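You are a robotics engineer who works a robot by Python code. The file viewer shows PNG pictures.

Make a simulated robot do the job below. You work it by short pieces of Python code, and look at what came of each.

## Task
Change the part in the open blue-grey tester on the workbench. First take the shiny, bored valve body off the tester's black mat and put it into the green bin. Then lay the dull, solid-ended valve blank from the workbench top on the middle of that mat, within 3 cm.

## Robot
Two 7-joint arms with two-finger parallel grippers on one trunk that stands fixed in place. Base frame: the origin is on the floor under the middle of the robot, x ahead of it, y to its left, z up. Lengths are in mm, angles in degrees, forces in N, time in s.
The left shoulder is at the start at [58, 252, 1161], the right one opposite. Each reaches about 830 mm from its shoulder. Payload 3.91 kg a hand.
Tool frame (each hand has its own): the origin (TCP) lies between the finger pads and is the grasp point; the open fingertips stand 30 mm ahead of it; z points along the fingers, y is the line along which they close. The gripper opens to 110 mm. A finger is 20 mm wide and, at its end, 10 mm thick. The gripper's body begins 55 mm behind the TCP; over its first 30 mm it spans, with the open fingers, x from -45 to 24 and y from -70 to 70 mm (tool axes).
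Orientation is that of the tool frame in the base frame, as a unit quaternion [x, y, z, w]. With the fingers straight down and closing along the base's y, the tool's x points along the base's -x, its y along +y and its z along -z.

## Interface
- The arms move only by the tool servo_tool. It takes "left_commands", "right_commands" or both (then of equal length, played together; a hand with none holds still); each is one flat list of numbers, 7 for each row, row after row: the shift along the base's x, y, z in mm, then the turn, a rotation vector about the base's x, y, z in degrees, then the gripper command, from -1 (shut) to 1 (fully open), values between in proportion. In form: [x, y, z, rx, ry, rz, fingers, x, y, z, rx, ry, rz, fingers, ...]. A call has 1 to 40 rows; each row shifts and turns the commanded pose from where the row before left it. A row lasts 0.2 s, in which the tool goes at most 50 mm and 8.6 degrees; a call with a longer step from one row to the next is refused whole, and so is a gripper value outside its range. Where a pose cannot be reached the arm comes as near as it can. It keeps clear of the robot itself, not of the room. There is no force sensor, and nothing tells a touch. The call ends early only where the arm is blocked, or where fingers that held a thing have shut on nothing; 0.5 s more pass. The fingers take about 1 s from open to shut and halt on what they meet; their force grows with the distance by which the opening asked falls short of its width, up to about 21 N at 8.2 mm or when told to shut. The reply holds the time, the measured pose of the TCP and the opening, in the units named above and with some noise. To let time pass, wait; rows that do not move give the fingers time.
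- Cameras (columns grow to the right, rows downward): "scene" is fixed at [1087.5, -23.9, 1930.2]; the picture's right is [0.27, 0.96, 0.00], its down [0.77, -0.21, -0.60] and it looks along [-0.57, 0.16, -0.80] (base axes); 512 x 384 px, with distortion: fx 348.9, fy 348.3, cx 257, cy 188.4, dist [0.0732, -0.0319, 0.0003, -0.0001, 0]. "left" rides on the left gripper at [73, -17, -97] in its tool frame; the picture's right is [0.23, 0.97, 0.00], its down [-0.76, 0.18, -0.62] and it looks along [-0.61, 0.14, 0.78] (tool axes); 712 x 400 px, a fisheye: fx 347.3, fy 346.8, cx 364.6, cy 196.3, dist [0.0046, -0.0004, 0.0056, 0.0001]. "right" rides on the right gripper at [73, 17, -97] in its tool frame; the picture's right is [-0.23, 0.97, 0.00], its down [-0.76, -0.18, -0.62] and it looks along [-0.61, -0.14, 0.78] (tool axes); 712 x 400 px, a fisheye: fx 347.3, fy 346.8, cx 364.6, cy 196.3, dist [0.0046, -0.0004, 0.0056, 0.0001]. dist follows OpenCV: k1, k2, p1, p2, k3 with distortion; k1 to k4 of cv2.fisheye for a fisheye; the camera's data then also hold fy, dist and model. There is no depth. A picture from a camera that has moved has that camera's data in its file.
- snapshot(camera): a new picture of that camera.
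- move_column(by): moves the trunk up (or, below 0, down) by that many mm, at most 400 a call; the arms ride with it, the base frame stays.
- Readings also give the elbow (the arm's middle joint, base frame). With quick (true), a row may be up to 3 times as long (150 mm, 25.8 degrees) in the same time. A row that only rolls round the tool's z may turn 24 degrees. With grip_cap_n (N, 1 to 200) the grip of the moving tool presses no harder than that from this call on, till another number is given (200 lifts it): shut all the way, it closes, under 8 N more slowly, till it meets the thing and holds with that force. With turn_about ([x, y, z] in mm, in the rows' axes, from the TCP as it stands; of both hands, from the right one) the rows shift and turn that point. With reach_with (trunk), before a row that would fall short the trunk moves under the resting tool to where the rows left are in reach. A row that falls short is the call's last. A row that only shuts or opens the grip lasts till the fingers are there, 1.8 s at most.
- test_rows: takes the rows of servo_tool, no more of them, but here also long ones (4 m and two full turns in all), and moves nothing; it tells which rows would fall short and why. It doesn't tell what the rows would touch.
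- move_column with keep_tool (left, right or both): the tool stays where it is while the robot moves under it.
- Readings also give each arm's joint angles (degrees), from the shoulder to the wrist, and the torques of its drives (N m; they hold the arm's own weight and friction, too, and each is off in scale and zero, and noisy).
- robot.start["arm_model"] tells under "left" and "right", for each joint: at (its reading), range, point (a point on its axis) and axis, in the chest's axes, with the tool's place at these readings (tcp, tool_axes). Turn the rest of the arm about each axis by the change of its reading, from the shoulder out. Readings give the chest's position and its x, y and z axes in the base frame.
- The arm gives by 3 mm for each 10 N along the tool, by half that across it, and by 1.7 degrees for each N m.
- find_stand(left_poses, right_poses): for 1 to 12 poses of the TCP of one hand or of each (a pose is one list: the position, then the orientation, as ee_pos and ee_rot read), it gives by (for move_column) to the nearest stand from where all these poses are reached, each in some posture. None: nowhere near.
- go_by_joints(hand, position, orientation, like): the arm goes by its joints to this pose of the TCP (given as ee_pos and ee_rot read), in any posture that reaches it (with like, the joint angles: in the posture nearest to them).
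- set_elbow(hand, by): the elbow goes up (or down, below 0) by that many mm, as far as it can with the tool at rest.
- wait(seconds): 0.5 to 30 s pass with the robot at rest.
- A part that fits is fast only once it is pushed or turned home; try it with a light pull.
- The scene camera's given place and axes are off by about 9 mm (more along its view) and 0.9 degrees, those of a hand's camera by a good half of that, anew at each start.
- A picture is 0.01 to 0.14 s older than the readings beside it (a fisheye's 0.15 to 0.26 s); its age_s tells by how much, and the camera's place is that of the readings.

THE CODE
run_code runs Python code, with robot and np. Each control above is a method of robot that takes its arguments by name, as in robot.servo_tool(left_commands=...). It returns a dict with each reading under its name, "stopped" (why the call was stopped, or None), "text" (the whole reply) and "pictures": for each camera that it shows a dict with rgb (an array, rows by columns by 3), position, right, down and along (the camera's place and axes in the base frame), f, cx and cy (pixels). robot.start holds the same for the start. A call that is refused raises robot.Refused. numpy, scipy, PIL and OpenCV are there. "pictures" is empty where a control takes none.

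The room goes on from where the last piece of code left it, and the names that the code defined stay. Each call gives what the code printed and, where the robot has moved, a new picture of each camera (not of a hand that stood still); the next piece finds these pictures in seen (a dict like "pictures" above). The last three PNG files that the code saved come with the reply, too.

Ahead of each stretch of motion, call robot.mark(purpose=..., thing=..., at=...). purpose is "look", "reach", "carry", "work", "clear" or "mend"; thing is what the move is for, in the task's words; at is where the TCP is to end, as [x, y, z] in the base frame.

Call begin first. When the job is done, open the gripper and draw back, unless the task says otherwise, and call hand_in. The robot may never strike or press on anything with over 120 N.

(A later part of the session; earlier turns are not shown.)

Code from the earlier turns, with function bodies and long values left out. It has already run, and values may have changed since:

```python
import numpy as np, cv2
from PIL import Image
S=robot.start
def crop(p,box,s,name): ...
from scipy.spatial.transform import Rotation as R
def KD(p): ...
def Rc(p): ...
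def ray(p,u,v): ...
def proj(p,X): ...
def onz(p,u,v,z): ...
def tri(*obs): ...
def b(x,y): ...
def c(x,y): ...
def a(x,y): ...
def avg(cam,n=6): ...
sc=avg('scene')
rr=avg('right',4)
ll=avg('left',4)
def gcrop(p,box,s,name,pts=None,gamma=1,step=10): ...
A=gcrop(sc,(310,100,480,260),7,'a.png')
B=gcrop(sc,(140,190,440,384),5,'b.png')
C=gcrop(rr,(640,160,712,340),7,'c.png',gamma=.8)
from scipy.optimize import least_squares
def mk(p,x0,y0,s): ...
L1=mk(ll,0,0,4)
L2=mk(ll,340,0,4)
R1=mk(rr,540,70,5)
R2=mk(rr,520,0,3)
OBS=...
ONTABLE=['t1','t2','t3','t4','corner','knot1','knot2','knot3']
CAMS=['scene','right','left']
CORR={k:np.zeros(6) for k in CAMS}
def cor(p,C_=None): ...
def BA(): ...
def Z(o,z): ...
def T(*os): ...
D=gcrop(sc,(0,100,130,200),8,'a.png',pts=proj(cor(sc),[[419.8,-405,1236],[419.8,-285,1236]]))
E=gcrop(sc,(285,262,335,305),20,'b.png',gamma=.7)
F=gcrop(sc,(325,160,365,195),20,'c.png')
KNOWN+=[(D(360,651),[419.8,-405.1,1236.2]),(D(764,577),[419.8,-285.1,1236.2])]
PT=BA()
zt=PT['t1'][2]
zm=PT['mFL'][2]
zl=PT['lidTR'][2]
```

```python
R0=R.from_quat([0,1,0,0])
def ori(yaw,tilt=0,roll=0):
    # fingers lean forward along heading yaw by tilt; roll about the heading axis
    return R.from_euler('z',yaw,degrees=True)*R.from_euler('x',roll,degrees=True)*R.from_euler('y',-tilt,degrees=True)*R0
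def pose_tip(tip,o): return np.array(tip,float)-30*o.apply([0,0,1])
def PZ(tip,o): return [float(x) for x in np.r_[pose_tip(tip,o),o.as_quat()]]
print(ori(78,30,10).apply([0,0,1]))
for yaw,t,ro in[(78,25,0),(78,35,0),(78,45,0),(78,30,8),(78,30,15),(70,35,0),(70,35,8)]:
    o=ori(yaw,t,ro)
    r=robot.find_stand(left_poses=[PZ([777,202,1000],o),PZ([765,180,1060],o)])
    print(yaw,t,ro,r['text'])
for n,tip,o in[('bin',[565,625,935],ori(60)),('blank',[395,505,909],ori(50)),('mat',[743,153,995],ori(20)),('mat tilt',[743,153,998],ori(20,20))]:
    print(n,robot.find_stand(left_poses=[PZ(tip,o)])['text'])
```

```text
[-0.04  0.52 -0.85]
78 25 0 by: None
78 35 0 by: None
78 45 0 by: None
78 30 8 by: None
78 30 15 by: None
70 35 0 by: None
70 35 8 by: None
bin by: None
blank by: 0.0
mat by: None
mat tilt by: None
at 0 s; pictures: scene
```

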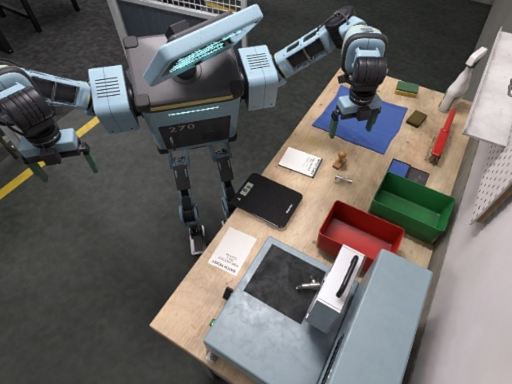

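```python
AM=S['arm_model']
def fk(q,hand='left',st=S):
    m=AM[hand]; Rm=np.eye(3); t=np.zeros(3); pts=[]
    for i in range(7):
        p=np.array(m['point'][i]);a=np.array(m['axis'][i]);a=a/np.linalg.norm(a)
        pts.append(Rm@p+t)
        Ri=R.from_rotvec(a*np.radians(q[i]-m['at'][i])).as_matrix()
        t=t+Rm@(p-Ri@p); Rm=Rm@Ri
    Cm=np.array(st['chest axes']).T; c=np.array(st['chest position'])
    return Cm@(Rm@np.array(m['tcp'])+t)+c, Cm@Rm@np.array(m['tool_axes']).T, np.array([Cm@p+c for p in pts])
p,M,pts=fk(S['left_joint angles']);print(p,M,pts,sep='\n')
for e in(2,10,20,30,40):
    q=list(S['left_joint angles']);q[3]=e;pts=fk(q)[2];print(e,np.linalg.norm(pts[5]-pts[1]))
def longrow(st,p,o,g=1,hand='left'):
    return [float(x) for x in np.r_[np.array(p)-st[hand+'_ee_pos'],(o*R.from_quat(st[hand+'_ee_rot']).inv()).as_rotvec(degrees=True),g]]
o=ori(78,35);print(robot.test_rows(left_commands=longrow(S,pose_tip([777,202,1000],o),o))['text'])
for z in(700,800,900,1000,1100):
    for x in(660,680,700,720,740,780):
        print(z,x,robot.find_stand(left_poses=[[x,252,z,0,1,0,0]])['text'],end=' | ')
    print()
```

```text
[ 413.86  449.9  1219.57]
[[-1. -0. -0.]
 [-0.  1. -0.]
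 [ 0. -0. -1.]]
[[  57.78  181.7  1161.85]
 [  57.77  251.7  1161.85]
 [  67.18  333.62 1218.17]
 [ 117.79  517.87 1354.81]
 [ 216.1   512.4  1384.06]
 [ 413.93  450.07 1409.55]
 [ 413.88  450.02 1354.54]]
2 641.0310279384918
10 642.8781190295972
20 640.7897166740938
30 633.8320952560742
40 622.0584616219816
left hand would fall short: row 1 (row 1: joint 2 at its end (1 is at the shoulder); short by 201.0 mm and 35.0 degrees; no clear posture reaches the last pose from here; with reach_with the robot looks for a place from which the rows are in reach)
700 660 by: -400.0 | 700 680 by: -400.0 | 700 700 by: -400.0 | 700 720 by: -400.0 | 700 740 by: -400.0 | 700 780 by: None | 
800 660 by: -300.0 | 800 680 by: -300.0 | 800 700 by: -300.0 | 800 720 by: -300.0 | 800 740 by: None | 800 780 by: None | 
900 660 by: -100.0 | 900 680 by: -200.0 | 900 700 by: None | 900 720 by: None | 900 740 by: None | 900 780 by: None | 
1000 660 by: -100.0 | 1000 680 by: None | 1000 700 by: None | 1000 720 by: None | 1000 740 by: None | 1000 780 by: None | 
1100 660 by: None | 1100 680 by: None | 1100 700 by: None | 1100 720 by: None | 1100 740 by: None | 1100 780 by: None |
at 0 s; pictures: scene
```

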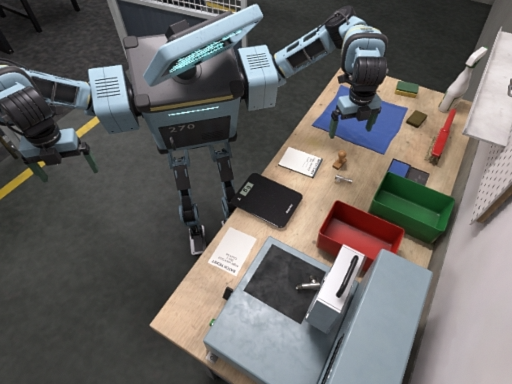

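```python
from scipy.interpolate import PchipInterpolator
ST=S
# waypoint: tip x,y,z, yaw, tilt, roll, opening(mm)
CUR=np.array([412.4,449.3,1189,0,0,0,110.])
def wp2pose(w):
    o=ori(*w[3:6]); return pose_tip(w[:3],o),o
def plan(wps,v=38,wv=6.5,start=None,nmin=3):
    W=np.array([CUR if start is None else start]+[list(w) for w in wps],float)
    d=[]
    for a_,b_ in zip(W[:-1],W[1:]):
        (p0,o0),(p1,o1)=wp2pose(a_),wp2pose(b_)
        d.append(max(np.linalg.norm(p1-p0)/v,np.degrees((o1*o0.inv()).magnitude())/wv,.3))
    s=np.r_[0,np.cumsum(d)]; f=PchipInterpolator(s,W)
    n=max(nmin,int(np.ceil(s[-1]))+2)
    w=np.minimum(np.minimum(np.arange(n)+.6,np.arange(n)[::-1]+.6)/2.4,1); ss=np.r_[0,np.cumsum(w)]/w.sum()*s[-1]
    Q=f(ss);rows=[]
    for a_,b_ in zip(Q[:-1],Q[1:]):
        (p0,o0),(p1,o1)=wp2pose(a_),wp2pose(b_)
        rows+=list(p1-p0)+list((o1*o0.inv()).as_rotvec(degrees=True))+[np.clip(b_[6]/55-1,-1,1)]
    return [float(x) for x in rows],Q
def show(r):
    o=R.from_quat(r['left_ee_rot']);tip=np.array(r['left_ee_pos'])+30*o.apply([0,0,1])
    print('t',r['t'],'stopped',r['stopped'],'tip',tip,'err',tip-CUR[:3],'rot err',(o*ori(*CUR[3:6]).inv()).as_rotvec(degrees=True),'w',r['left_gripper_width'])
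    print(' q',r['left_joint angles'],'tq',r['left_joint torques'],'elbow',r['left_elbow'],'chest',r['chest position'])
def go(wps,purpose=None,thing=None,v=38,wv=6.5,nmin=3,**kw):
    global CUR,ST
    rows,Q=plan(wps,v,wv,nmin=nmin)
    if purpose: robot.mark(purpose=purpose,thing=thing,at=[float(x) for x in wp2pose(Q[-1])[0]])
    r=robot.servo_tool(left_commands=rows,**kw); CUR=Q[-1].copy(); ST=r; show(r)
    if r['stopped']: print(r['text'])
    return r
def test(wps,**k):
    rows,Q=plan(wps,**k); print(len(rows)//7,robot.test_rows(left_commands=rows)['text'])
test([[670,246,1110,-12,20,0,90]])
test([[670,246,1110,-12,20,0,90],[725,235,1045,-12,40,0,40],[758,227,1001,-12,40,0,32]])
test([[670,246,1110,-12,20,0,90],[758,227,1001,-12,40,0,32],[700,240,1070,-12,38,0,32],[600,450,1080,20,20,0,32],[570,630,1060,45,12,0,32],[570,630,930,45,10,0,32]],v=50,wv=8)
```

```text
11 every row is in reach
16 every row is in reach
25 every row is in reach
at 0 s; pictures: scene
```

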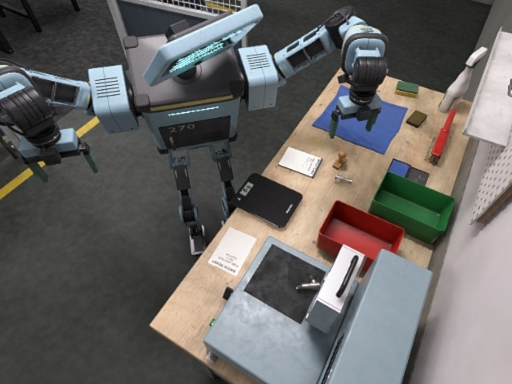

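```python
r=go([[675,242,1100,-12,22,0,80]],'reach','shiny bored valve body')
l1=avg('left',5);l1['cam']='left';s1=avg('scene',4);s1['cam']='scene'
pts=proj(cor(l1),[PT['mFL'],PT['mFR'],PT['mBR'],PT['mBL'],[771,173.5,1002],[785,240,1002],[752,230,1002]]);print(pts)
G=gcrop(l1,(260,80,460,230),7,'a.png',gamma=.75)
G0=gcrop(l1,(0,0,712,400),2,'b.png',pts=pts,step=50)
```

```text
t 2.6 stopped None tip [ 676.07  241.62 1099.96] err [ 1.07 -0.38 -0.04] rot err [0.15 0.09 0.45] w 80.1
 q [-40.9, 146.8, 72.4, 70.5, 101.7, -73.5, 24.1] tq [28.48, 0.43, 4.63, -2.42, -0.35, 0.68, 0.04] elbow [329.9, 410.6, 1274.4] chest [39.9, -0.1, 1169.6]
[[231.79 -59.23]
 [147.33  87.14]
 [297.02 172.62]
 [424.73  98.52]
 [297.53 119.9 ]
 [376.85 135.79]
 [365.5  107.56]]
at 3 s; pictures: scene, left, a.png, b.png
```

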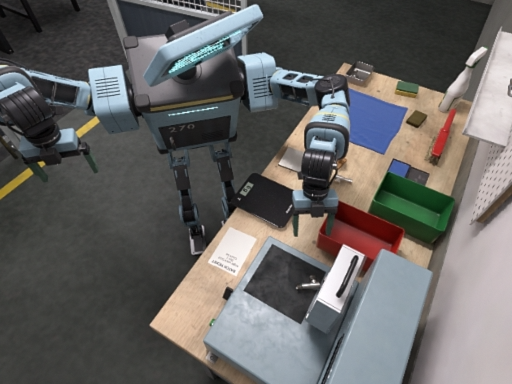

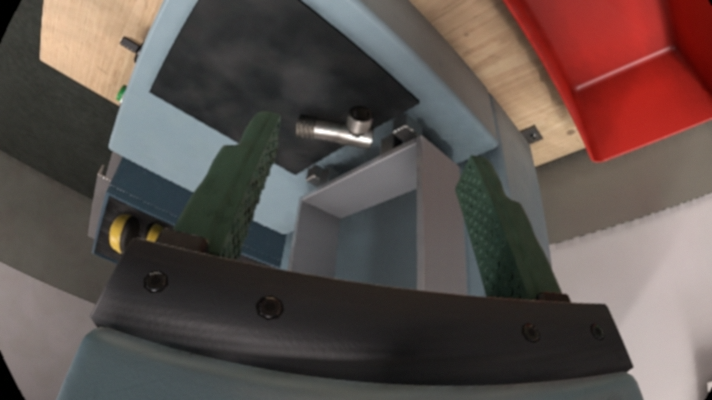

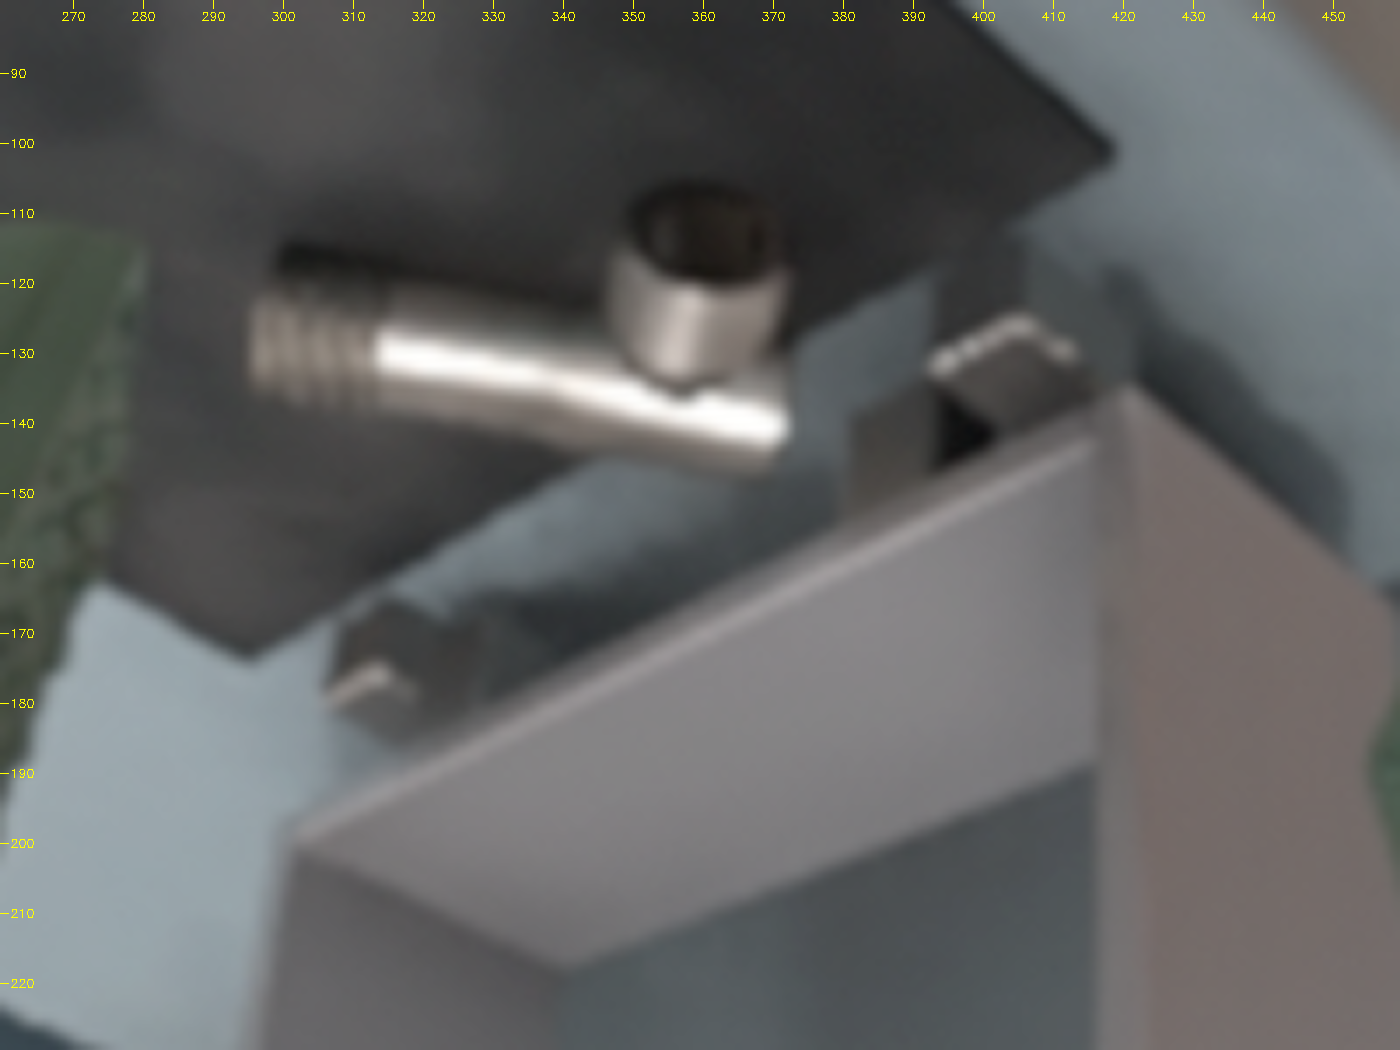

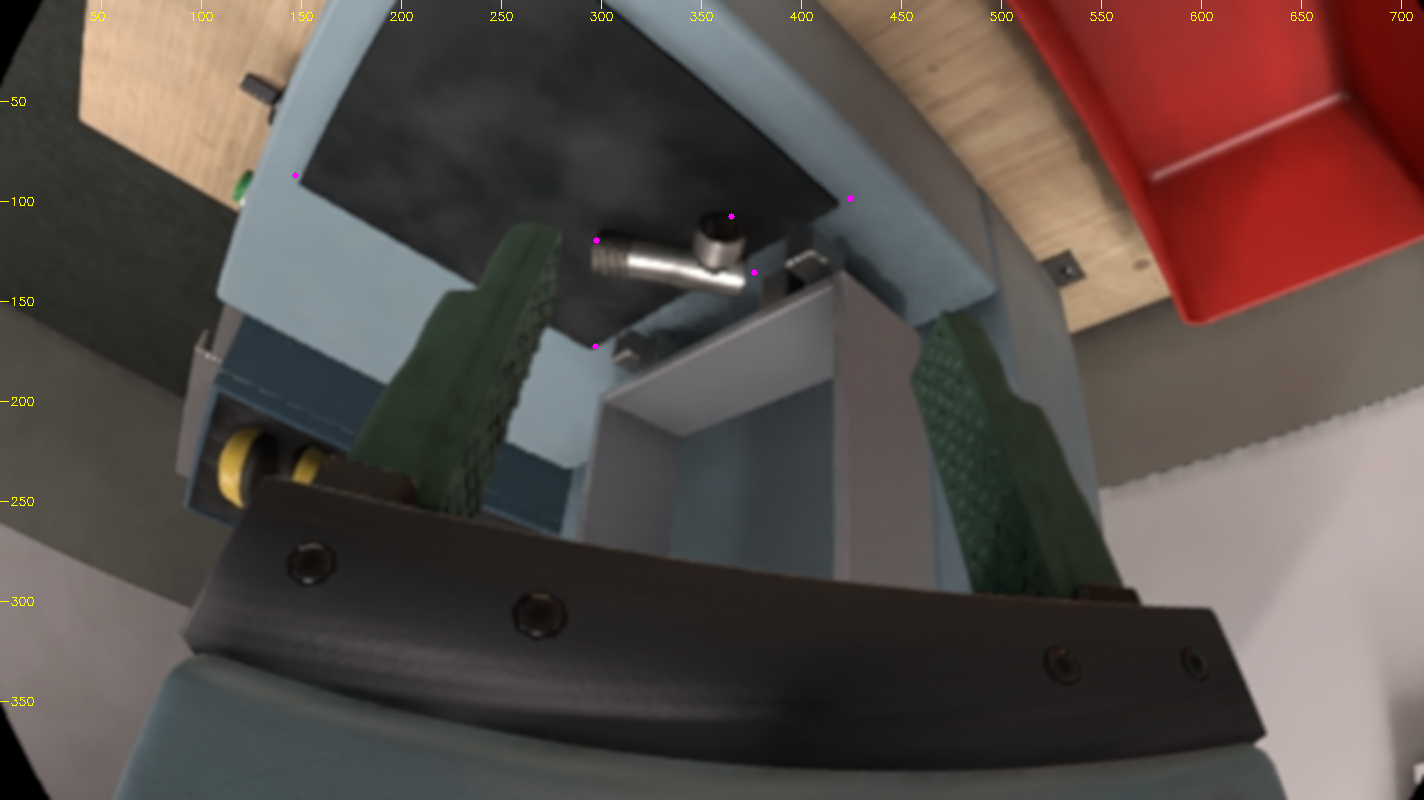

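```python
OBS['mFR'].append(G0(299,184));OBS['mBR'].append(G(247,664));OBS['mBL'].append(G(1121,155));OBS['corner'].append(G0(79,120))
OBS['lidBR']=[B(832,648),C(133,602),G(283,825)]
OBS['lhingeL']=[C(428,248),G(978,343),B(925,440)]
OBS['lhingeR']=[C(148,522),G(355,685),B(836,630)]
PT=BA()
def tool2w(st,P): return np.array(st['left_ee_pos'])+R.from_quat(st['left_ee_rot']).apply(P)
ST1=ST
fp=[[x,y,30] for x in(-10,10) for y in(-50,-40,40,50)]
H=gcrop(s1,(280,170,350,245),12,'a.png',pts=proj(cor(s1),tool2w(ST1,fp)))
H2=gcrop(l1,(180,80,580,320),4,'b.png',pts=proj(cor(l1),tool2w(ST1,fp+[[x,y,z] for x in(-10,10) for y in(-40,40) for z in(0,-30)])),gamma=.7,step=20)
```

```text
scene [ -1.66  -2.22 -28.08   0.37  -0.2   -0.96]
right [  0.24  -0.03 -16.82   0.36  -0.    -0.03]
left [-2.05  0.44 -7.33  0.02  0.01 -0.49]
table,mat [908.86 995.49] cost 21.059142223614828
t1 [659.28  25.38 908.86] [0.4, 0.2, 0.2]
t2 [589.95 -54.33 909.16] [0.2, 0.4, 0.5]
t3 [546.58 121.16 908.55] [0.3, 0.2, 0.3]
t4 [478.55  41.82 909.08] [0.3, 0.4, 0.3]
corner [ 740.26 -246.16  908.87] [0.4, 1.1, 1.0]
mFL [620.6  150.18 995.39] [0.2, 0.7, 0.6]
mFR [742.68  31.45 995.55] [0.5, 1.2, 0.4, 0.4]
mBR [867.54 157.27 995.55] [0.1, 0.7, 0.1]
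mBL [746.23 275.45 995.49] [0.4, 0.3, 0.2]
cloth [301.58 714.21 908.81] [0.2, 0.1]
ink1 [437.3  830.06 914.33] [0.4, 0.2]
ink2 [337.65 729.23 920.87] [0.5, 0.2]
knot1 [261.26 838.56 908.88] [0.1, 0.1]
knot2 [489.92 374.07 908.77] [0.3, 0.1]
knot3 [674.8   -7.81 908.7 ] [0.2, 0.3, 0.5]
lidTR [ 873.68  170.84 1191.12] [1.1, 1.1]
g1 [ 552.38  519.88 1006.42] [1.1, 0.4]
g2 [ 451.17  624.38 1005.06] [1.1, 0.3]
g3 [ 711.1   673.24 1004.78] [0.2, 0.1]
lidBR [ 867.5   168.27 1023.7 ] [0.4, 0.4, 0.1]
lhingeL [ 767.36  261.53 1007.42] [0.6, 0.3, 0.4]
lhingeR [ 853.75  178.18 1006.82] [0.5, 0.2, 0.3]
at 3 s; pictures: a.png, b.png
```

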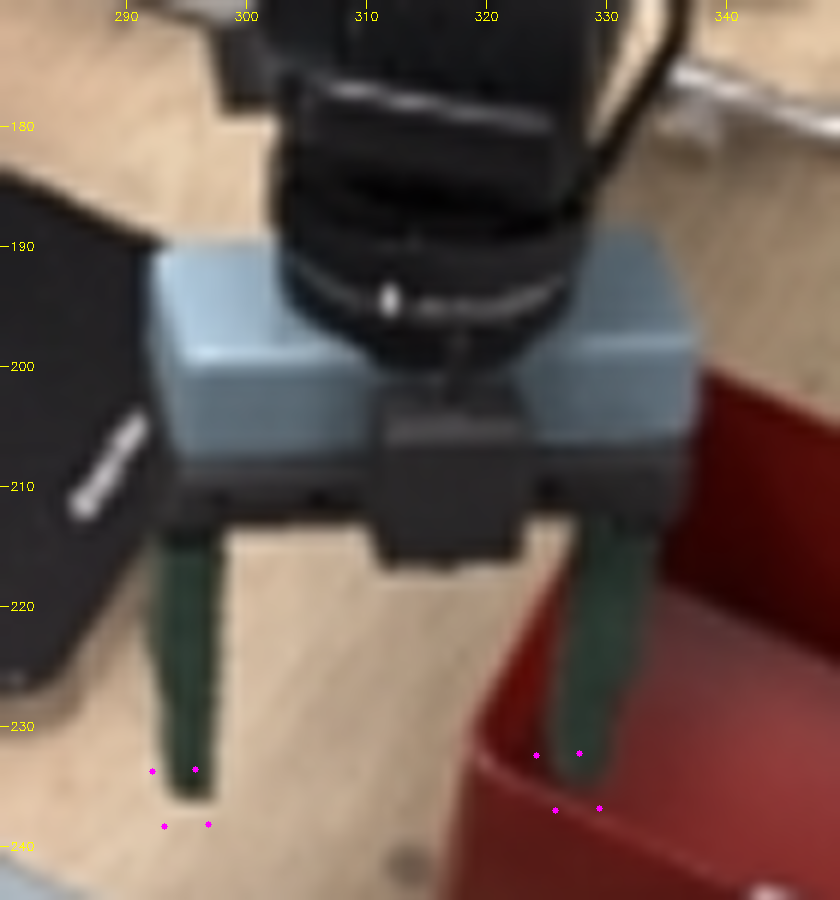

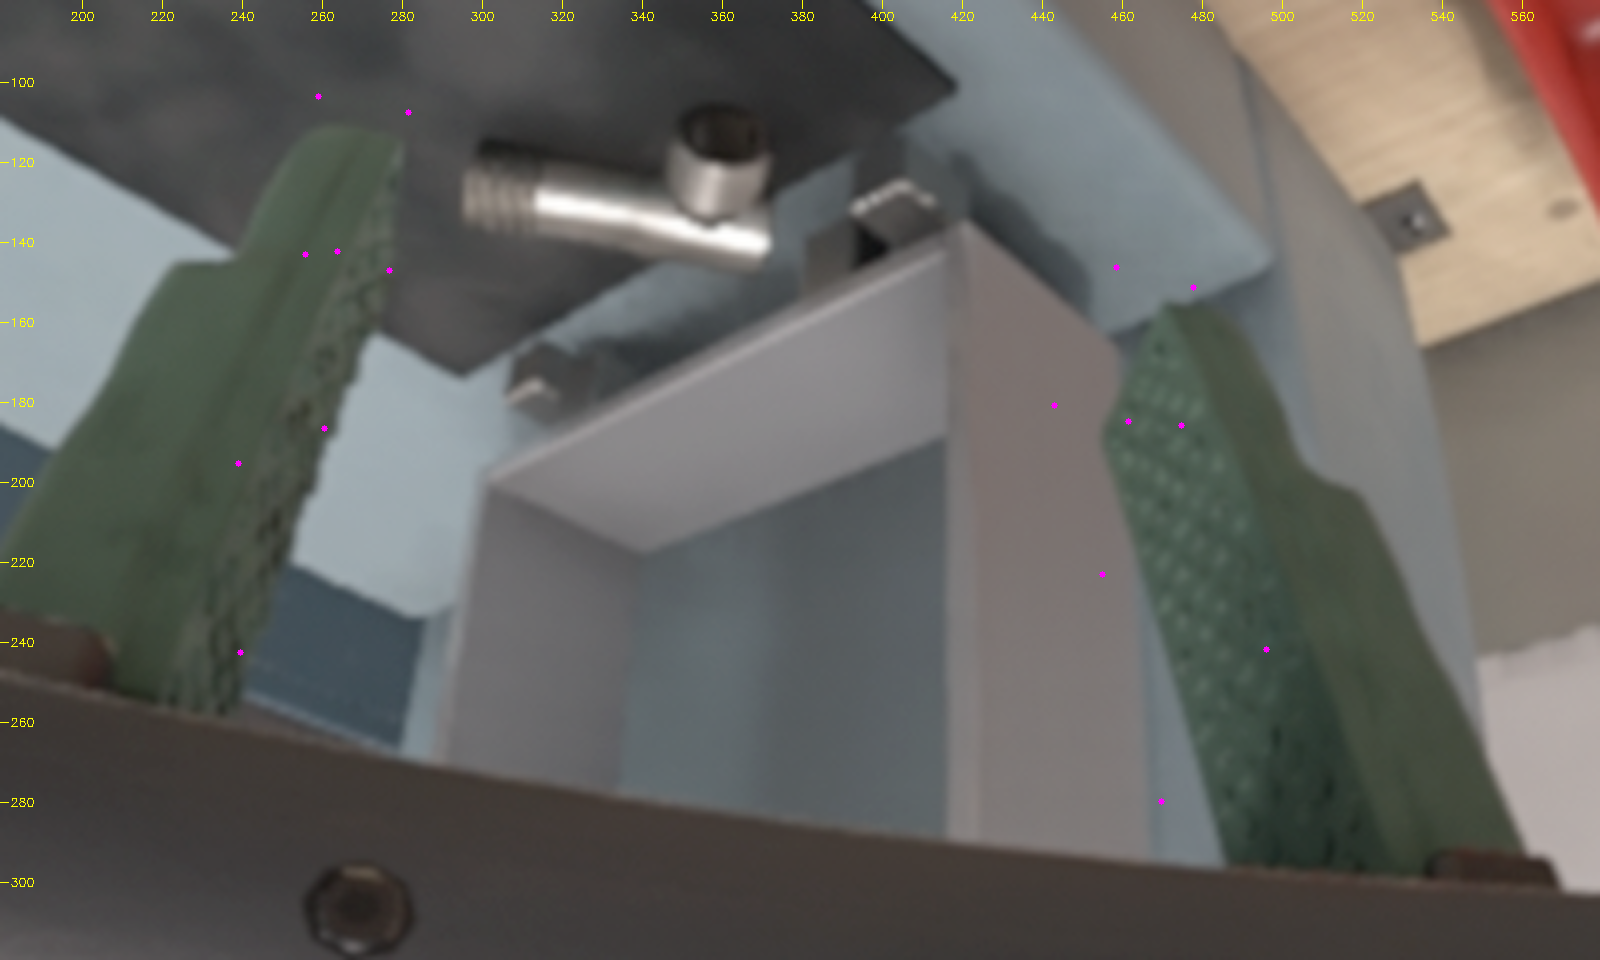

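```python
CORR={k:np.zeros(9) for k in CAMS}
def cor(p,C_=None):
    c=(C_ or CORR)[p['cam']]; q=dict(p); M=Rc(p)
    q['position']=np.array(p['position'])+M@c[:3]; M2=M@R.from_rotvec(np.radians(c[3:6])).as_matrix()
    q['right'],q['down'],q['along']=M2.T
    q['f']=p['f']*(1+c[6]/100);q['fy']=p['fy']*(1+c[6]/100);q['cx']=p['cx']+c[7];q['cy']=p['cy']+c[8]
    return q
KN=[(o,X,1.2) for o,X in KNOWN]
KN+=[(H(190,783),tool2w(ST1,[0,-44.5,30]),.8),(H(580,768),tool2w(ST1,[0,44.5,30]),.8)]
KN+=[(H2(403,139),tool2w(ST1,[7.5,-40,30]),2),(H2(1163,305),tool2w(ST1,[7.5,40,30]),2),(H2(1103,430),tool2w(ST1,[-7.5,40,30]),2)]
def BA(sf=1.0,sp=2.,quiet=False):
    names=list(OBS); X0=np.array([tri(*OBS[n])[0] for n in names])
    def f(x):
        Cc={k:x[9*i:9*i+9] for i,k in enumerate(CAMS)}; X=x[29:].reshape(-1,3); r=[]; ch={}
        def cc(p):
            if id(p) not in ch: ch[id(p)]=cor(p,Cc)
            return ch[id(p)]
        for n,Xi in zip(names,X):
            for p,u,v in OBS[n]: r+=list((proj(cc(p),Xi)[0]-[u,v])/(2. if n[0] in 'gl' else .6))
            if n in ONTABLE: r.append((Xi[2]-x[27])/.7)
            if n[0]=='m': r.append((Xi[2]-x[28])/.3)
        for (p,u,v),Xi,s in KN: r+=list((proj(cc(p),Xi)[0]-[u,v])/s)
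        for k in CAMS:
            s=np.r_[np.array([5,5,8,.55,.55,.55])*(1 if k=='scene' else .55),sf,sp,sp]; r+=list(Cc[k]/s)
        return np.array(r)
    o=least_squares(f,np.r_[np.zeros(27),900,990,X0.ravel()])
    for i,k in enumerate(CAMS): CORR[k]=o.x[9*i:9*i+9]; print(k,CORR[k])
    sd=np.sqrt(np.diag(np.linalg.inv(o.jac.T@o.jac)))
    print('table,mat',o.x[27:29],'sd',sd[27:29],'cost',o.cost)
    PT={}
    for n,Xi in zip(names,o.x[29:].reshape(-1,3)):
        PT[n]=Xi
        if not quiet: print(n,Xi,[round(float(np.linalg.norm(proj(cor(p),Xi)[0]-[u,v])),1) for p,u,v in OBS[n]])
    print([(proj(cor(p),Xi)[0]-[u,v]).round(1).tolist() for (p,u,v),Xi,s in KN])
    return PT
PT=BA(.01,.01,True);PT=BA()
```

```text
scene [  1.19  -2.25 -23.25   0.2   -0.47  -0.81  -0.     0.     0.  ]
right [ -0.45  -0.36 -11.46   0.37   0.05  -0.04  -0.     0.     0.  ]
left [-4.14 -2.76 -1.49 -0.02 -0.28 -0.68 -0.    0.   -0.  ]
table,mat [906.95 993.05] sd [1.47 1.18] cost 43.9661366881391
[[0.3, -1.5], [0.0, -1.5], [0.7, -1.7], [0.3, -1.4], [0.2, 0.3], [-0.2, 0.2], [3.7, 2.1], [-3.8, 0.7], [-1.2, -4.1]]
scene [  1.88  -2.18 -11.22  -0.08  -0.47  -0.78  -1.44   0.31   1.75]
right [-0.26  0.7  -7.94  0.2  -0.07  0.01 -0.84  0.98  1.49]
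left [-4.38 -2.96 -1.26  0.15 -0.11 -0.56 -0.2   0.57 -1.42]
table,mat [905.96 992.32] sd [1.64 1.29] cost 38.718192431728596
t1 [660.71  21.71 905.97] [0.3, 0.1, 0.2]
t2 [591.54 -58.14 906.37] [0.2, 0.5, 0.5]
t3 [548.01 117.89 905.57] [0.5, 0.2, 0.4]
t4 [480.23  38.46 906.14] [0.3, 0.5, 0.3]
corner [ 742.08 -250.56  906.13] [0.8, 1.1, 1.1]
mFL [621.97 147.02 992.15] [0.2, 0.8, 0.8]
mFR [744.21  28.48 992.37] [0.8, 1.1, 0.7, 0.9]
mBR [868.6  153.86 992.41] [0.3, 0.8, 0.3]
mBL [747.71 271.47 992.36] [0.6, 0.6, 0.3]
cloth [304.27 709.51 904.13] [0.0, 0.0]
ink1 [439.79 825.85 908.46] [0.2, 0.1]
ink2 [340.17 724.85 915.66] [0.6, 0.2]
knot1 [264.77 831.63 905.92] [0.2, 0.1]
knot2 [491.2  370.62 905.78] [0.5, 0.2]
knot3 [676.24 -11.61 905.83] [0.2, 0.3, 0.4]
lidTR [ 874.28  168.08 1188.58] [0.6, 0.6]
g1 [ 553.69  516.13 1001.64] [0.9, 0.3]
g2 [ 452.93  620.24 1000.06] [0.9, 0.3]
g3 [712.76 669.22 999.55] [0.1, 0.0]
lidBR [ 868.33  164.9  1020.56] [0.7, 0.6, 0.2]
lhingeL [ 768.29  257.6  1004.64] [0.7, 0.4, 0.7]
lhingeR [ 854.64  174.73 1003.77] [0.6, 0.4, 0.3]
[[0.2, -1.4], [-0.2, -1.5], [0.9, -1.7], [0.5, -1.3], [0.2, 0.2], [-0.3, 0.0], [3.7, 2.3], [-3.9, 0.5], [-1.3, -4.2]]
at 3 s; pictures: none, as the robot has not moved
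```

```python
tipV=T(E(215,497),C(226,320),G(250,345));print('tip',tipV)
backV=T(E(705,482),G(785,420));print('back',backV)
brV=T(E(555,270),G(700,232));print('branch end',brV,[Z(G(700,232),z) for z in(1000,1002,1004,1006)])
print('branch width',np.linalg.norm(Z(G(607,280),1002)-Z(G(790,290),1002)))
print('stem width',np.linalg.norm(Z(E(420,420),1002)-Z(E(428,548),1002)))
uv=lambda P:np.array([(P[0]+P[1])*.7071,(P[1]-P[0])*.7071,P[2]])
for n,o,z in[('hinge top FR',G(930,368),1004.6),('hinge top FL',G(1022,320),1004.6),('hinge foot FR',G(930,262),991),('hinge foot FL',G(1020,220),991),('leaf bottom R',G(848,420),996),('leaf bottom L',G(935,378),996),('lid BL',G(1130,380),1020.5),('lid BR',G(283,825),1020.5)]:
    P=Z(o,z);print(n,P,uv(P))
print('lid TL',Z(B(1016,268),1188.6),uv(Z(B(1016,268),1188.6)))
def cyl(a_,b_,r,n=24):
    a_,b_=np.array(a_,float),np.array(b_,float);d=(b_-a_)/np.linalg.norm(b_-a_);e=np.cross(d,[0,0,1]);e/=np.linalg.norm(e);g=np.cross(d,e)
    th=np.linspace(0,2*np.pi,n,endpoint=False);ring=r*(np.outer(np.cos(th),e)+np.outer(np.sin(th),g))
    return np.r_[a_+ring,b_+ring]
ax=backV[0]-tipV[0];ax/=np.linalg.norm(ax);print('axis heading',np.degrees(np.arctan2(ax[1],ax[0])))
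J=tipV[0]+ax*((brV[0]-tipV[0])@ax);print('junction',J,np.linalg.norm(J-brV[0]))
bd=(J-brV[0])/np.linalg.norm(J-brV[0])
VM=np.r_[cyl(tipV[0],backV[0],8.5),cyl(brV[0],brV[0]+bd*16,9)]
gcrop(l1,(280,90,430,190),8,'a.png',gamma=.75,pts=proj(cor(l1),VM))
gcrop(sc,(285,262,335,305),20,'b.png',gamma=.7,pts=proj(cor(sc),VM))
gcrop(rr,(655,170,712,225),16,'c.png',gamma=.7,pts=proj(cor(rr),VM))
```

```text
tip (array([ 774.2,  170.9, 1006.5]), [0.8, 0.7, 1.3])
back (array([ 787.2,  236.7, 1003.2]), [1.1, 1.1])
branch end (array([ 753.5,  226.6, 1005. ]), [1.3, 1.3]) [array([ 758.2,  224.9, 1000. ]), array([ 756.1,  225.1, 1002. ]), array([ 754. ,  225.3, 1004. ]), array([ 751.9,  225.5, 1006. ])]
branch width 21.108529081866404
stem width 18.324027941476206
hinge top FR [ 773.2  252.3 1004.6] [ 725.13 -368.33 1004.6 ]
hinge top FL [ 763.4  262.  1004.6] [ 725.06 -354.54 1004.6 ]
hinge foot FR [769.6 251.4 991. ] [ 721.95 -366.42  991.  ]
hinge foot FL [761.1 261.2 991. ] [ 722.87 -353.48  991.  ]
leaf bottom R [794.4 243.2 996. ] [ 733.69 -389.75  996.  ]
leaf bottom L [784.9 253.4 996. ] [ 734.18 -375.82  996.  ]
lid BL [ 753.7  272.9 1020.5] [ 725.91 -339.97 1020.5 ]
lid BR [ 868.   164.9 1020.5] [ 730.36 -497.16 1020.5 ]
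lid TL [ 761.9  278.3 1188.6] [ 735.53 -341.95 1188.6 ]
axis heading 78.82409249676418
junction [ 784.    220.52 1004.01] 31.11908676552969
at 3 s; pictures: a.png, b.png, c.png
```

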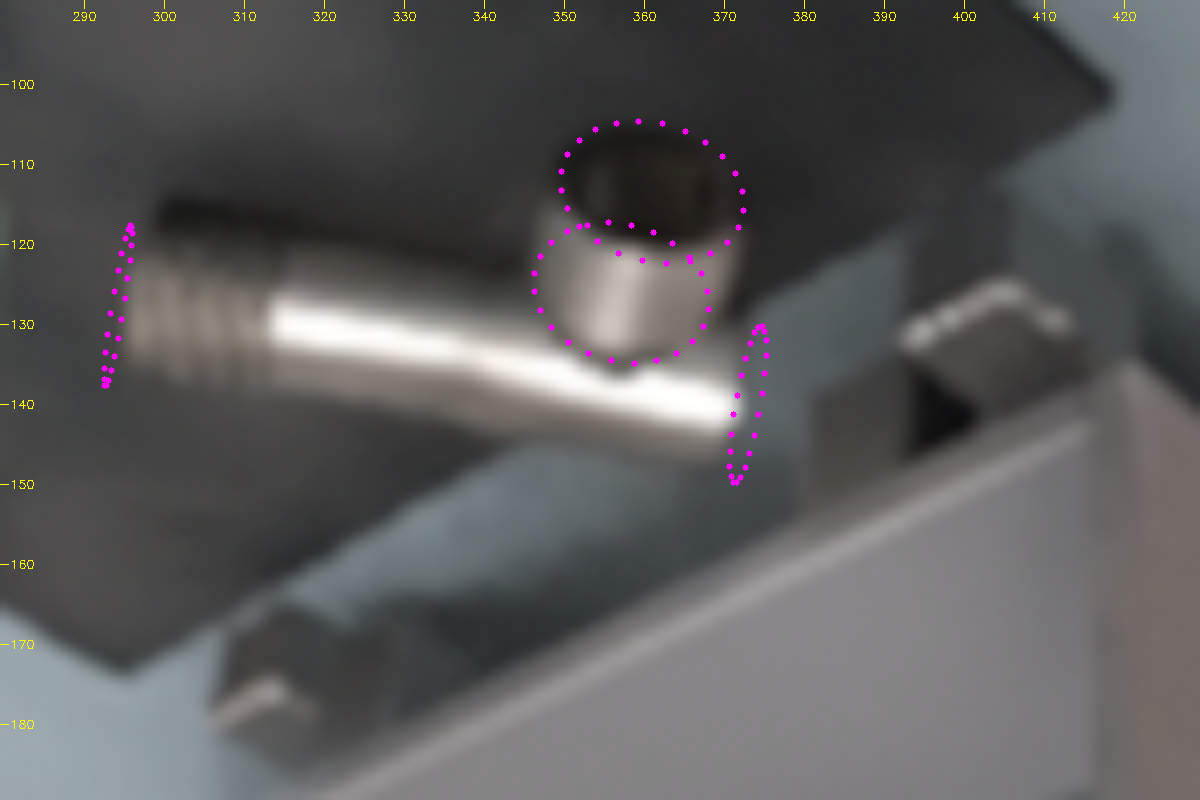

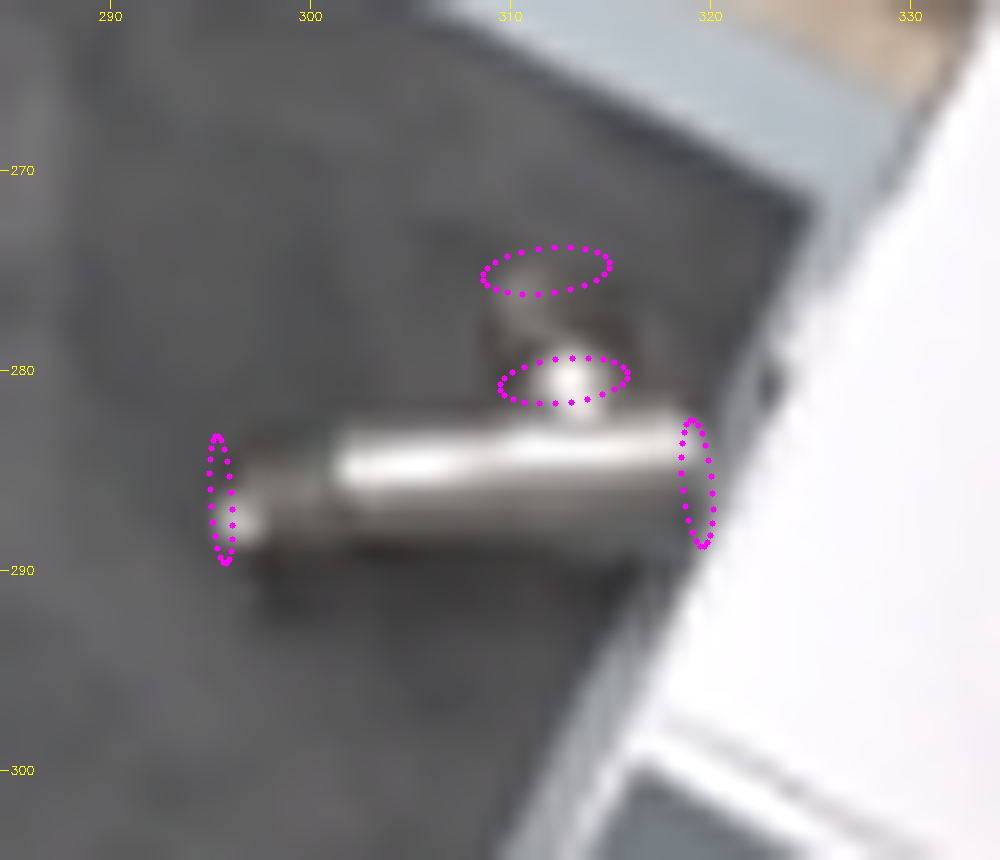

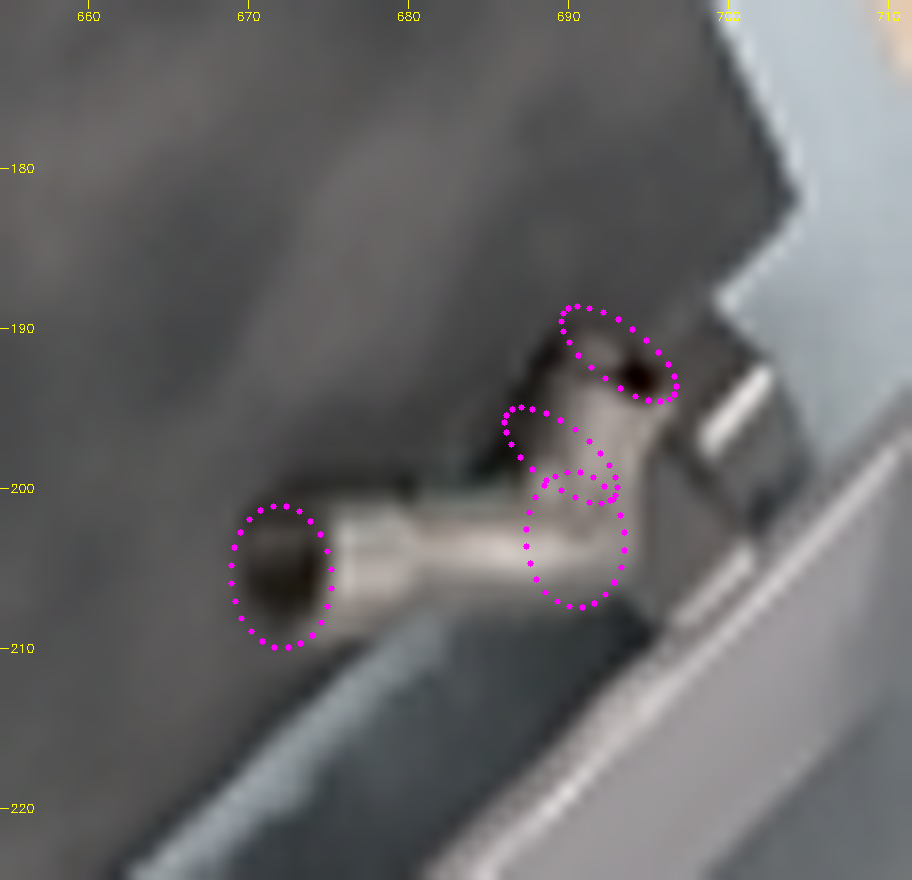

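```python
GV=np.array([765,223.4,1000.5]);oV=ori(-11.3,40);zV=oV.apply([0,0,1])
pre=list(GV-32*zV)+[-11.3,40,0,30]
test([pre,list(GV)+[-11.3,40,0,30]])
r=go([pre],'reach','shiny bored valve body',v=25,wv=5)
l2=avg('left',5);l2['cam']='left';s2=avg('scene',4);s2['cam']='scene';ST2=ST
VM=np.r_[cyl([774.5,172,1004],[787,235.5,1003],8.5),cyl([754.5,225.5,1003.5],[770,222.4,1003.5],10.2)]
G2=gcrop(l2,(240,80,500,280),5,'a.png',gamma=.75,pts=proj(cor(l2),np.r_[VM,[PT['mBL'],PT['mBR'],PT['lhingeL']],tool2w(ST,[[x,y,30] for x in(-7.5,7.5) for y in(-15,15)])]))
gcrop(s2,(270,220,360,310),10,'b.png',gamma=.7)
```

```text
6 left hand would fall short: row 5, 6 (row 5: joint 2 at its end (1 is at the shoulder); short by 5.0 mm and 0.0 degrees; another posture of the arm reaches the last pose; with reach_with the robot looks for a place from which the rows are in reach)
t 4.6 stopped None tip [ 746.25  228.46 1025.13] err [1.42 1.03 0.11] rot err [ 0.02 -0.33  0.08] w 29.7
 q [-49.7, 146.9, 67.8, 72.7, 85.0, -46.2, 34.6] tq [27.97, 0.52, 5.13, -2.91, -0.36, 0.78, -0.02] elbow [344.1, 409.5, 1228.0] chest [39.7, -0.3, 1169.7]
at 5 s; pictures: scene, left, a.png, b.png
```

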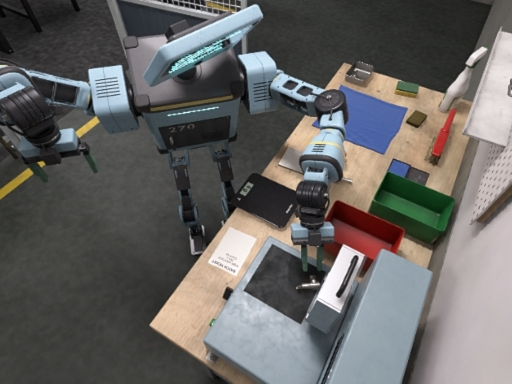

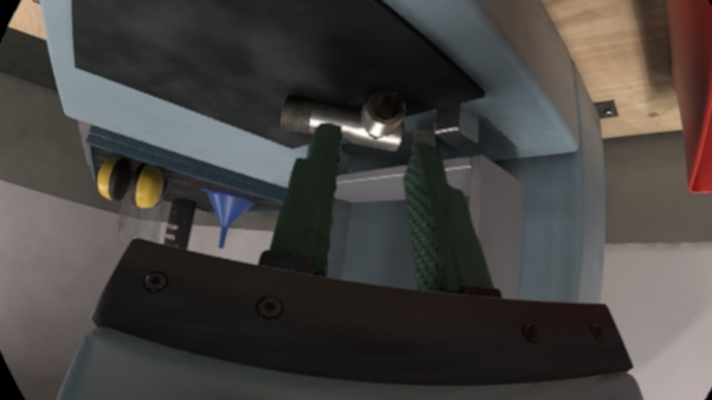

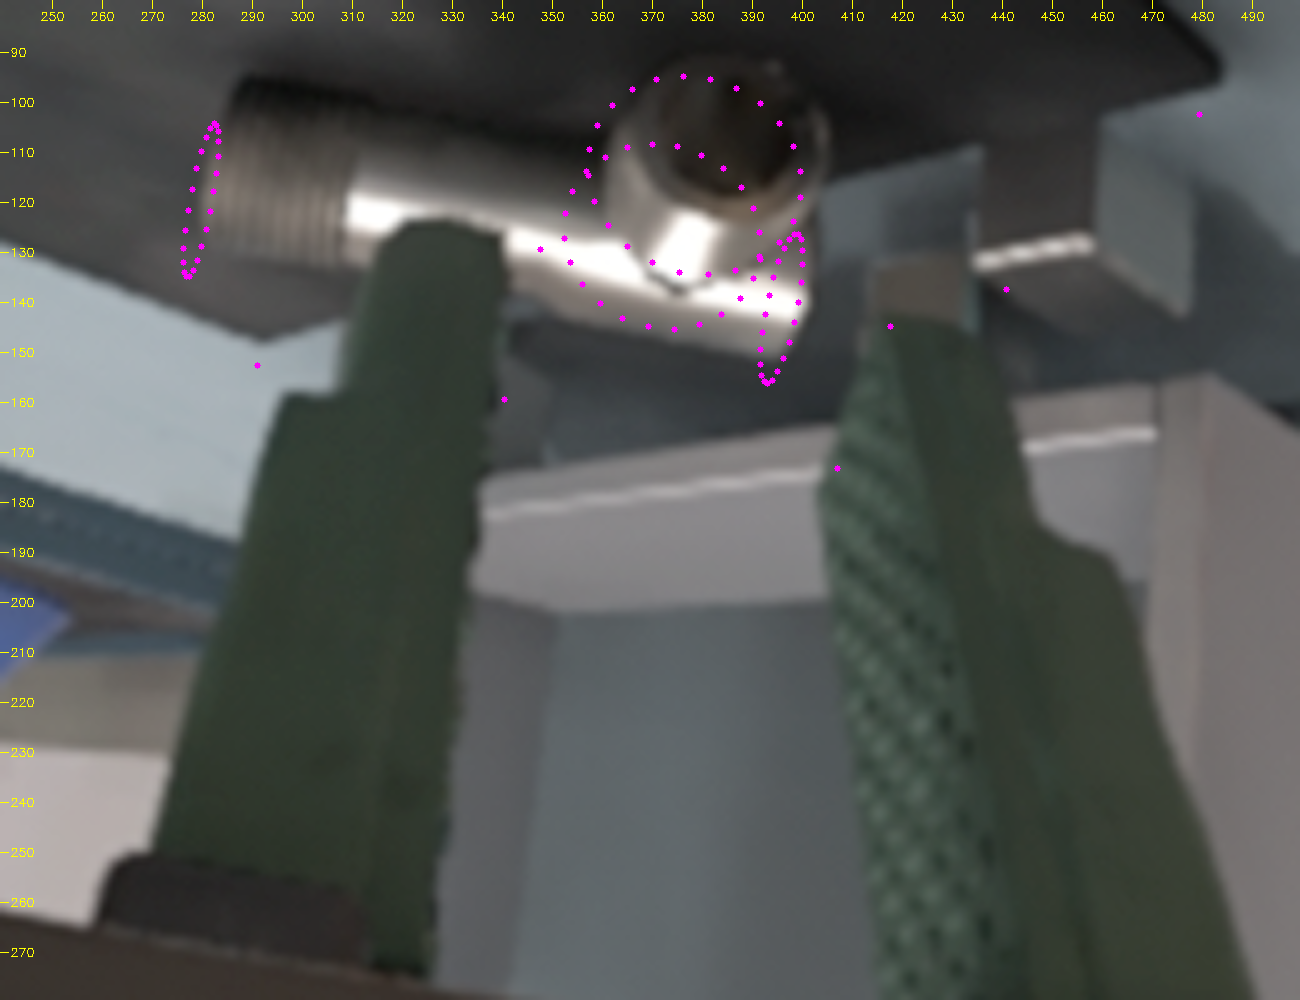

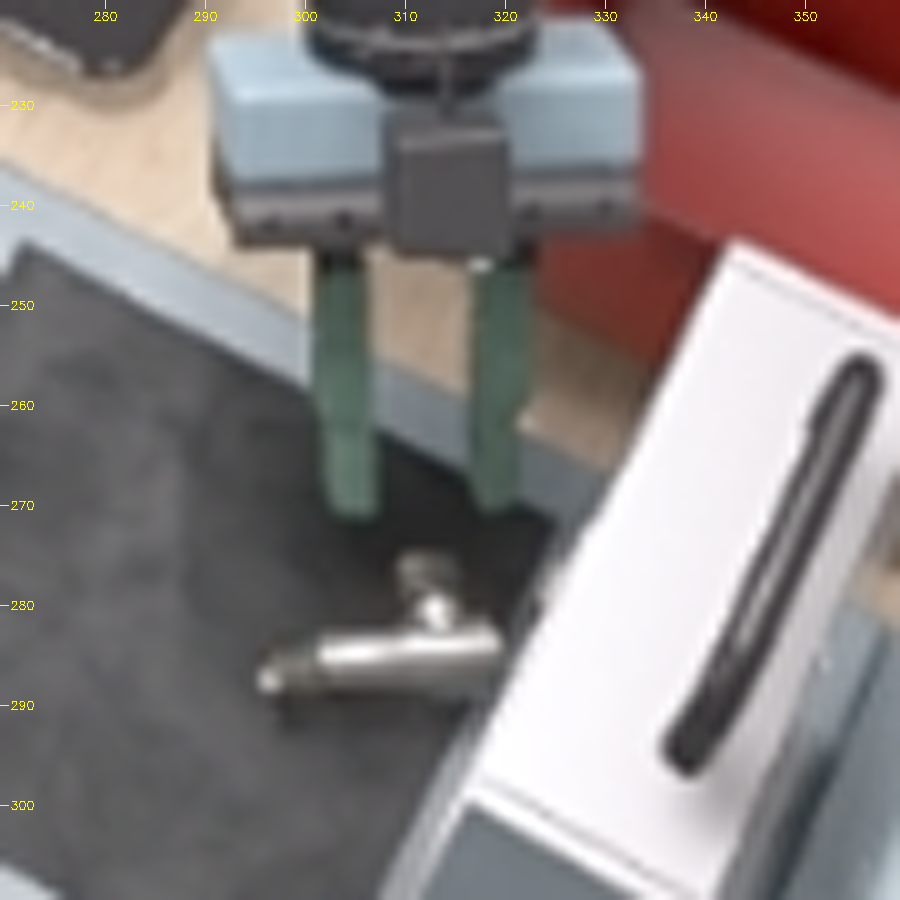

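```python
OBS['mBR'].append(G2(263,343));OBS['mBL'].append(G2(1228,80));OBS['mFR'].append((l2,74.5,67));OBS['lhingeL'].append(G2(1033,253))
H3=mk(s2,270,220,10)
KN+=[(H3(353,505),tool2w(ST2,[0,-19.5,30]),.8),(H3(495,500),tool2w(ST2,[0,19.5,30]),.8),(G2(505,235),tool2w(ST2,[7.5,-15,30]),2),(G2(885,322),tool2w(ST2,[7.5,15,30]),2)]
OBS['vbr']=[E(560,285),G(700,232),G2(725,137)]
PT=BA()
print('tip',T(E(215,497),C(226,320),G(250,345),G2(212,165)))
print('back',T(E(705,482),G(785,420),G2(805,285)))
print('branch width',np.linalg.norm(Z(G2(607,165),1002)-Z(G2(828,165),1002)), 44.5/347*np.linalg.norm(PT['vbr']+[5,0,0]-l2['position']))
for t in(40,42,44,38):
    print(t,end=' ');test([list(GV)+[-11.3,t,0,30]],v=15)
```

```text
scene [  1.38  -0.67 -11.45  -0.14  -0.25  -0.9   -1.94   1.47   2.54]
right [-2.08 -0.45 -7.69  0.26 -0.14 -0.06 -1.16  1.78  1.62]
left [-4.97 -2.41  5.85  0.45  0.09 -0.62 -1.75 -1.98 -0.41]
table,mat [900.88 987.59] sd [1.15 0.62] cost 71.94709086251041
t1 [660.17  21.86 900.75] [0.3, 0.1, 0.2]
t2 [590.42 -58.98 901.35] [0.2, 0.7, 0.7]
t3 [546.56 118.79 900.5 ] [0.5, 0.2, 0.4]
t4 [478.22  38.29 901.28] [0.3, 0.6, 0.4]
corner [ 742.15 -252.94  900.98] [0.6, 1.5, 1.3]
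mFL [621.62 148.68 987.43] [0.5, 0.8, 0.9]
mFR [745.56  28.6  987.84] [1.1, 1.4, 0.5, 2.3, 1.0]
mBR [870.18 156.39 987.42] [0.3, 0.9, 0.7, 1.3]
mBL [749.39 274.29 987.66] [0.5, 0.8, 1.3, 0.6]
cloth [296.63 719.11 896.49] [0.1, 0.0]
ink1 [434.02 838.11 902.  ] [0.5, 0.2]
ink2 [333.59 734.34 908.84] [0.7, 0.3]
knot1 [254.5  843.69 900.75] [0.8, 0.2]
knot2 [489.26 373.43 900.77] [0.3, 0.1]
knot3 [675.84 -11.82 900.62] [0.1, 0.3, 0.4]
lidTR [ 875.59  169.2  1185.98] [0.6, 0.6]
g1 [552.   519.74 998.4 ] [0.6, 0.2]
g2 [450.44 624.49 997.03] [0.5, 0.2]
g3 [712.14 676.65 994.79] [0.1, 0.0]
lidBR [ 870.42  167.3  1016.27] [0.6, 0.8, 0.2]
lhingeL [770.41 260.48 999.37] [0.8, 1.4, 0.5, 0.8]
lhingeR [856.61 177.15 999.43] [0.3, 0.1, 0.2]
vbr [757.21 228.25 998.46] [0.9, 1.6, 0.8]
[[-0.1, -1.0], [-0.7, -0.9], [1.5, -2.2], [1.1, -1.8], [-0.1, -0.1], [-0.8, -0.2], [-1.3, 0.9], [-3.3, 0.9], [-1.3, -3.0], [0.3, -0.5], [-0.2, -0.7], [4.1, 1.8], [0.4, 0.5]]
tip (array([ 775.5,  173.2, 1001.2]), [2.1, 0.4, 2.8, 2.3])
back (array([788.2, 238.9, 999.4]), [1.0, 1.0, 0.6])
branch width 21.15963137675132 21.999657513697606
40 5 left hand would fall short: row 3, 4 (row 3: joint 2 at its end (1 is at the shoulder); short by 5.0 mm and 0.0 degrees; another posture of the arm reaches the last pose; with reach_with the robot looks for a place from which the rows are in reach)
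42 5 left hand would fall short: row 5 (row 5: joint 1, 2 at its end (1 is at the shoulder); short by 4.0 mm and 0.0 degrees; another posture of the arm reaches the last pose; with reach_with the robot looks for a place from which the rows are in reach)
44 5 every row is in reach
38 5 left hand would fall short: row 3, 4 (row 3: joint 2 at its end (1 is at the shoulder); short by 9.0 mm and 1.0 degrees; another posture of the arm reaches the last pose; with reach_with the robot looks for a place from which the rows are in reach)
at 5 s; pictures: scene
```

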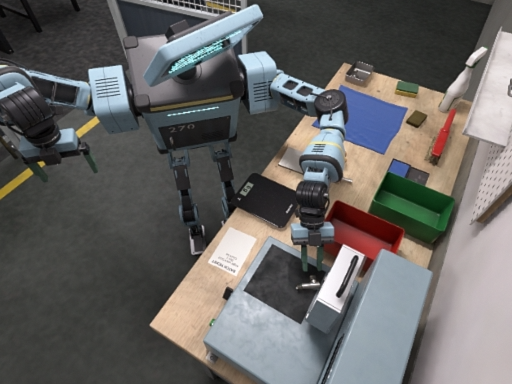

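```python
def avg2(cam,n=12):
    rs=[robot.snapshot(camera=cam) for _ in range(n)];ps=[r['pictures'][cam] for r in rs]
    p=dict(ps[-1]); p['rgb']=np.mean([q['rgb'].astype(float) for q in ps],0).round().astype(np.uint8)
    for k in('position','right','down','along'): p[k]=np.mean([q[k] for q in ps],0)
    p['cam']=cam;p['sd']=np.std([q['position'] for q in ps],0)
    st=None
    if 'left_ee_pos' in rs[0]:
        st={'left_ee_pos':np.mean([r['left_ee_pos'] for r in rs],0),'left_ee_rot':R.from_quat([r['left_ee_rot'] for r in rs]).mean().as_quat(),'w':np.mean([r['left_gripper_width'] for r in rs]),'sd':np.std([r['left_ee_pos'] for r in rs],0),'tq':np.mean([r['left_joint torques'] for r in rs],0)}
    return p,st
l2b,st2b=avg2('left',16)
print(l2b['position'],l2['position'],l2b['sd'],100*l2b['along'],100*l2['along'],st2b,ST2['left_ee_pos'])
for p,st in((ll,S),(l1,ST1),(l2,ST2),(l2b,st2b or ST2)):
    o=R.from_quat(st['left_ee_rot']).inv()
    print(o.apply(p['position']-st['left_ee_pos']),100*o.apply(p['along']),100*o.apply(p['right']))
G2b=gcrop(l2b,(240,80,500,280),5,'a.png',gamma=.6)
G2c=gcrop(l2b,(0,0,712,300),2,'b.png',gamma=.7,step=50)
```

```text
[ 609.5  238.  1076. ] [ 609.5  238.  1076. ] [0. 0. 0.] [ 97.7   -5.12 -20.66] [ 97.7   -5.12 -20.66] None [727.2, 232.2, 1048.0]
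[ 71.1  -17.3  -97.91] [-60.51  14.39  78.3 ] [22.93 97.34 -0.17]
[ 71.6  -15.56 -97.66] [-60.69  13.98  78.24] [22.65 97.4   0.16]
[ 70.75 -17.17 -96.8 ] [-60.44  13.96  78.42] [22.59 97.42  0.06]
[ 70.75 -17.17 -96.8 ] [-60.44  13.96  78.42] [22.59 97.42  0.06]
at 5 s; pictures: a.png, b.png
```

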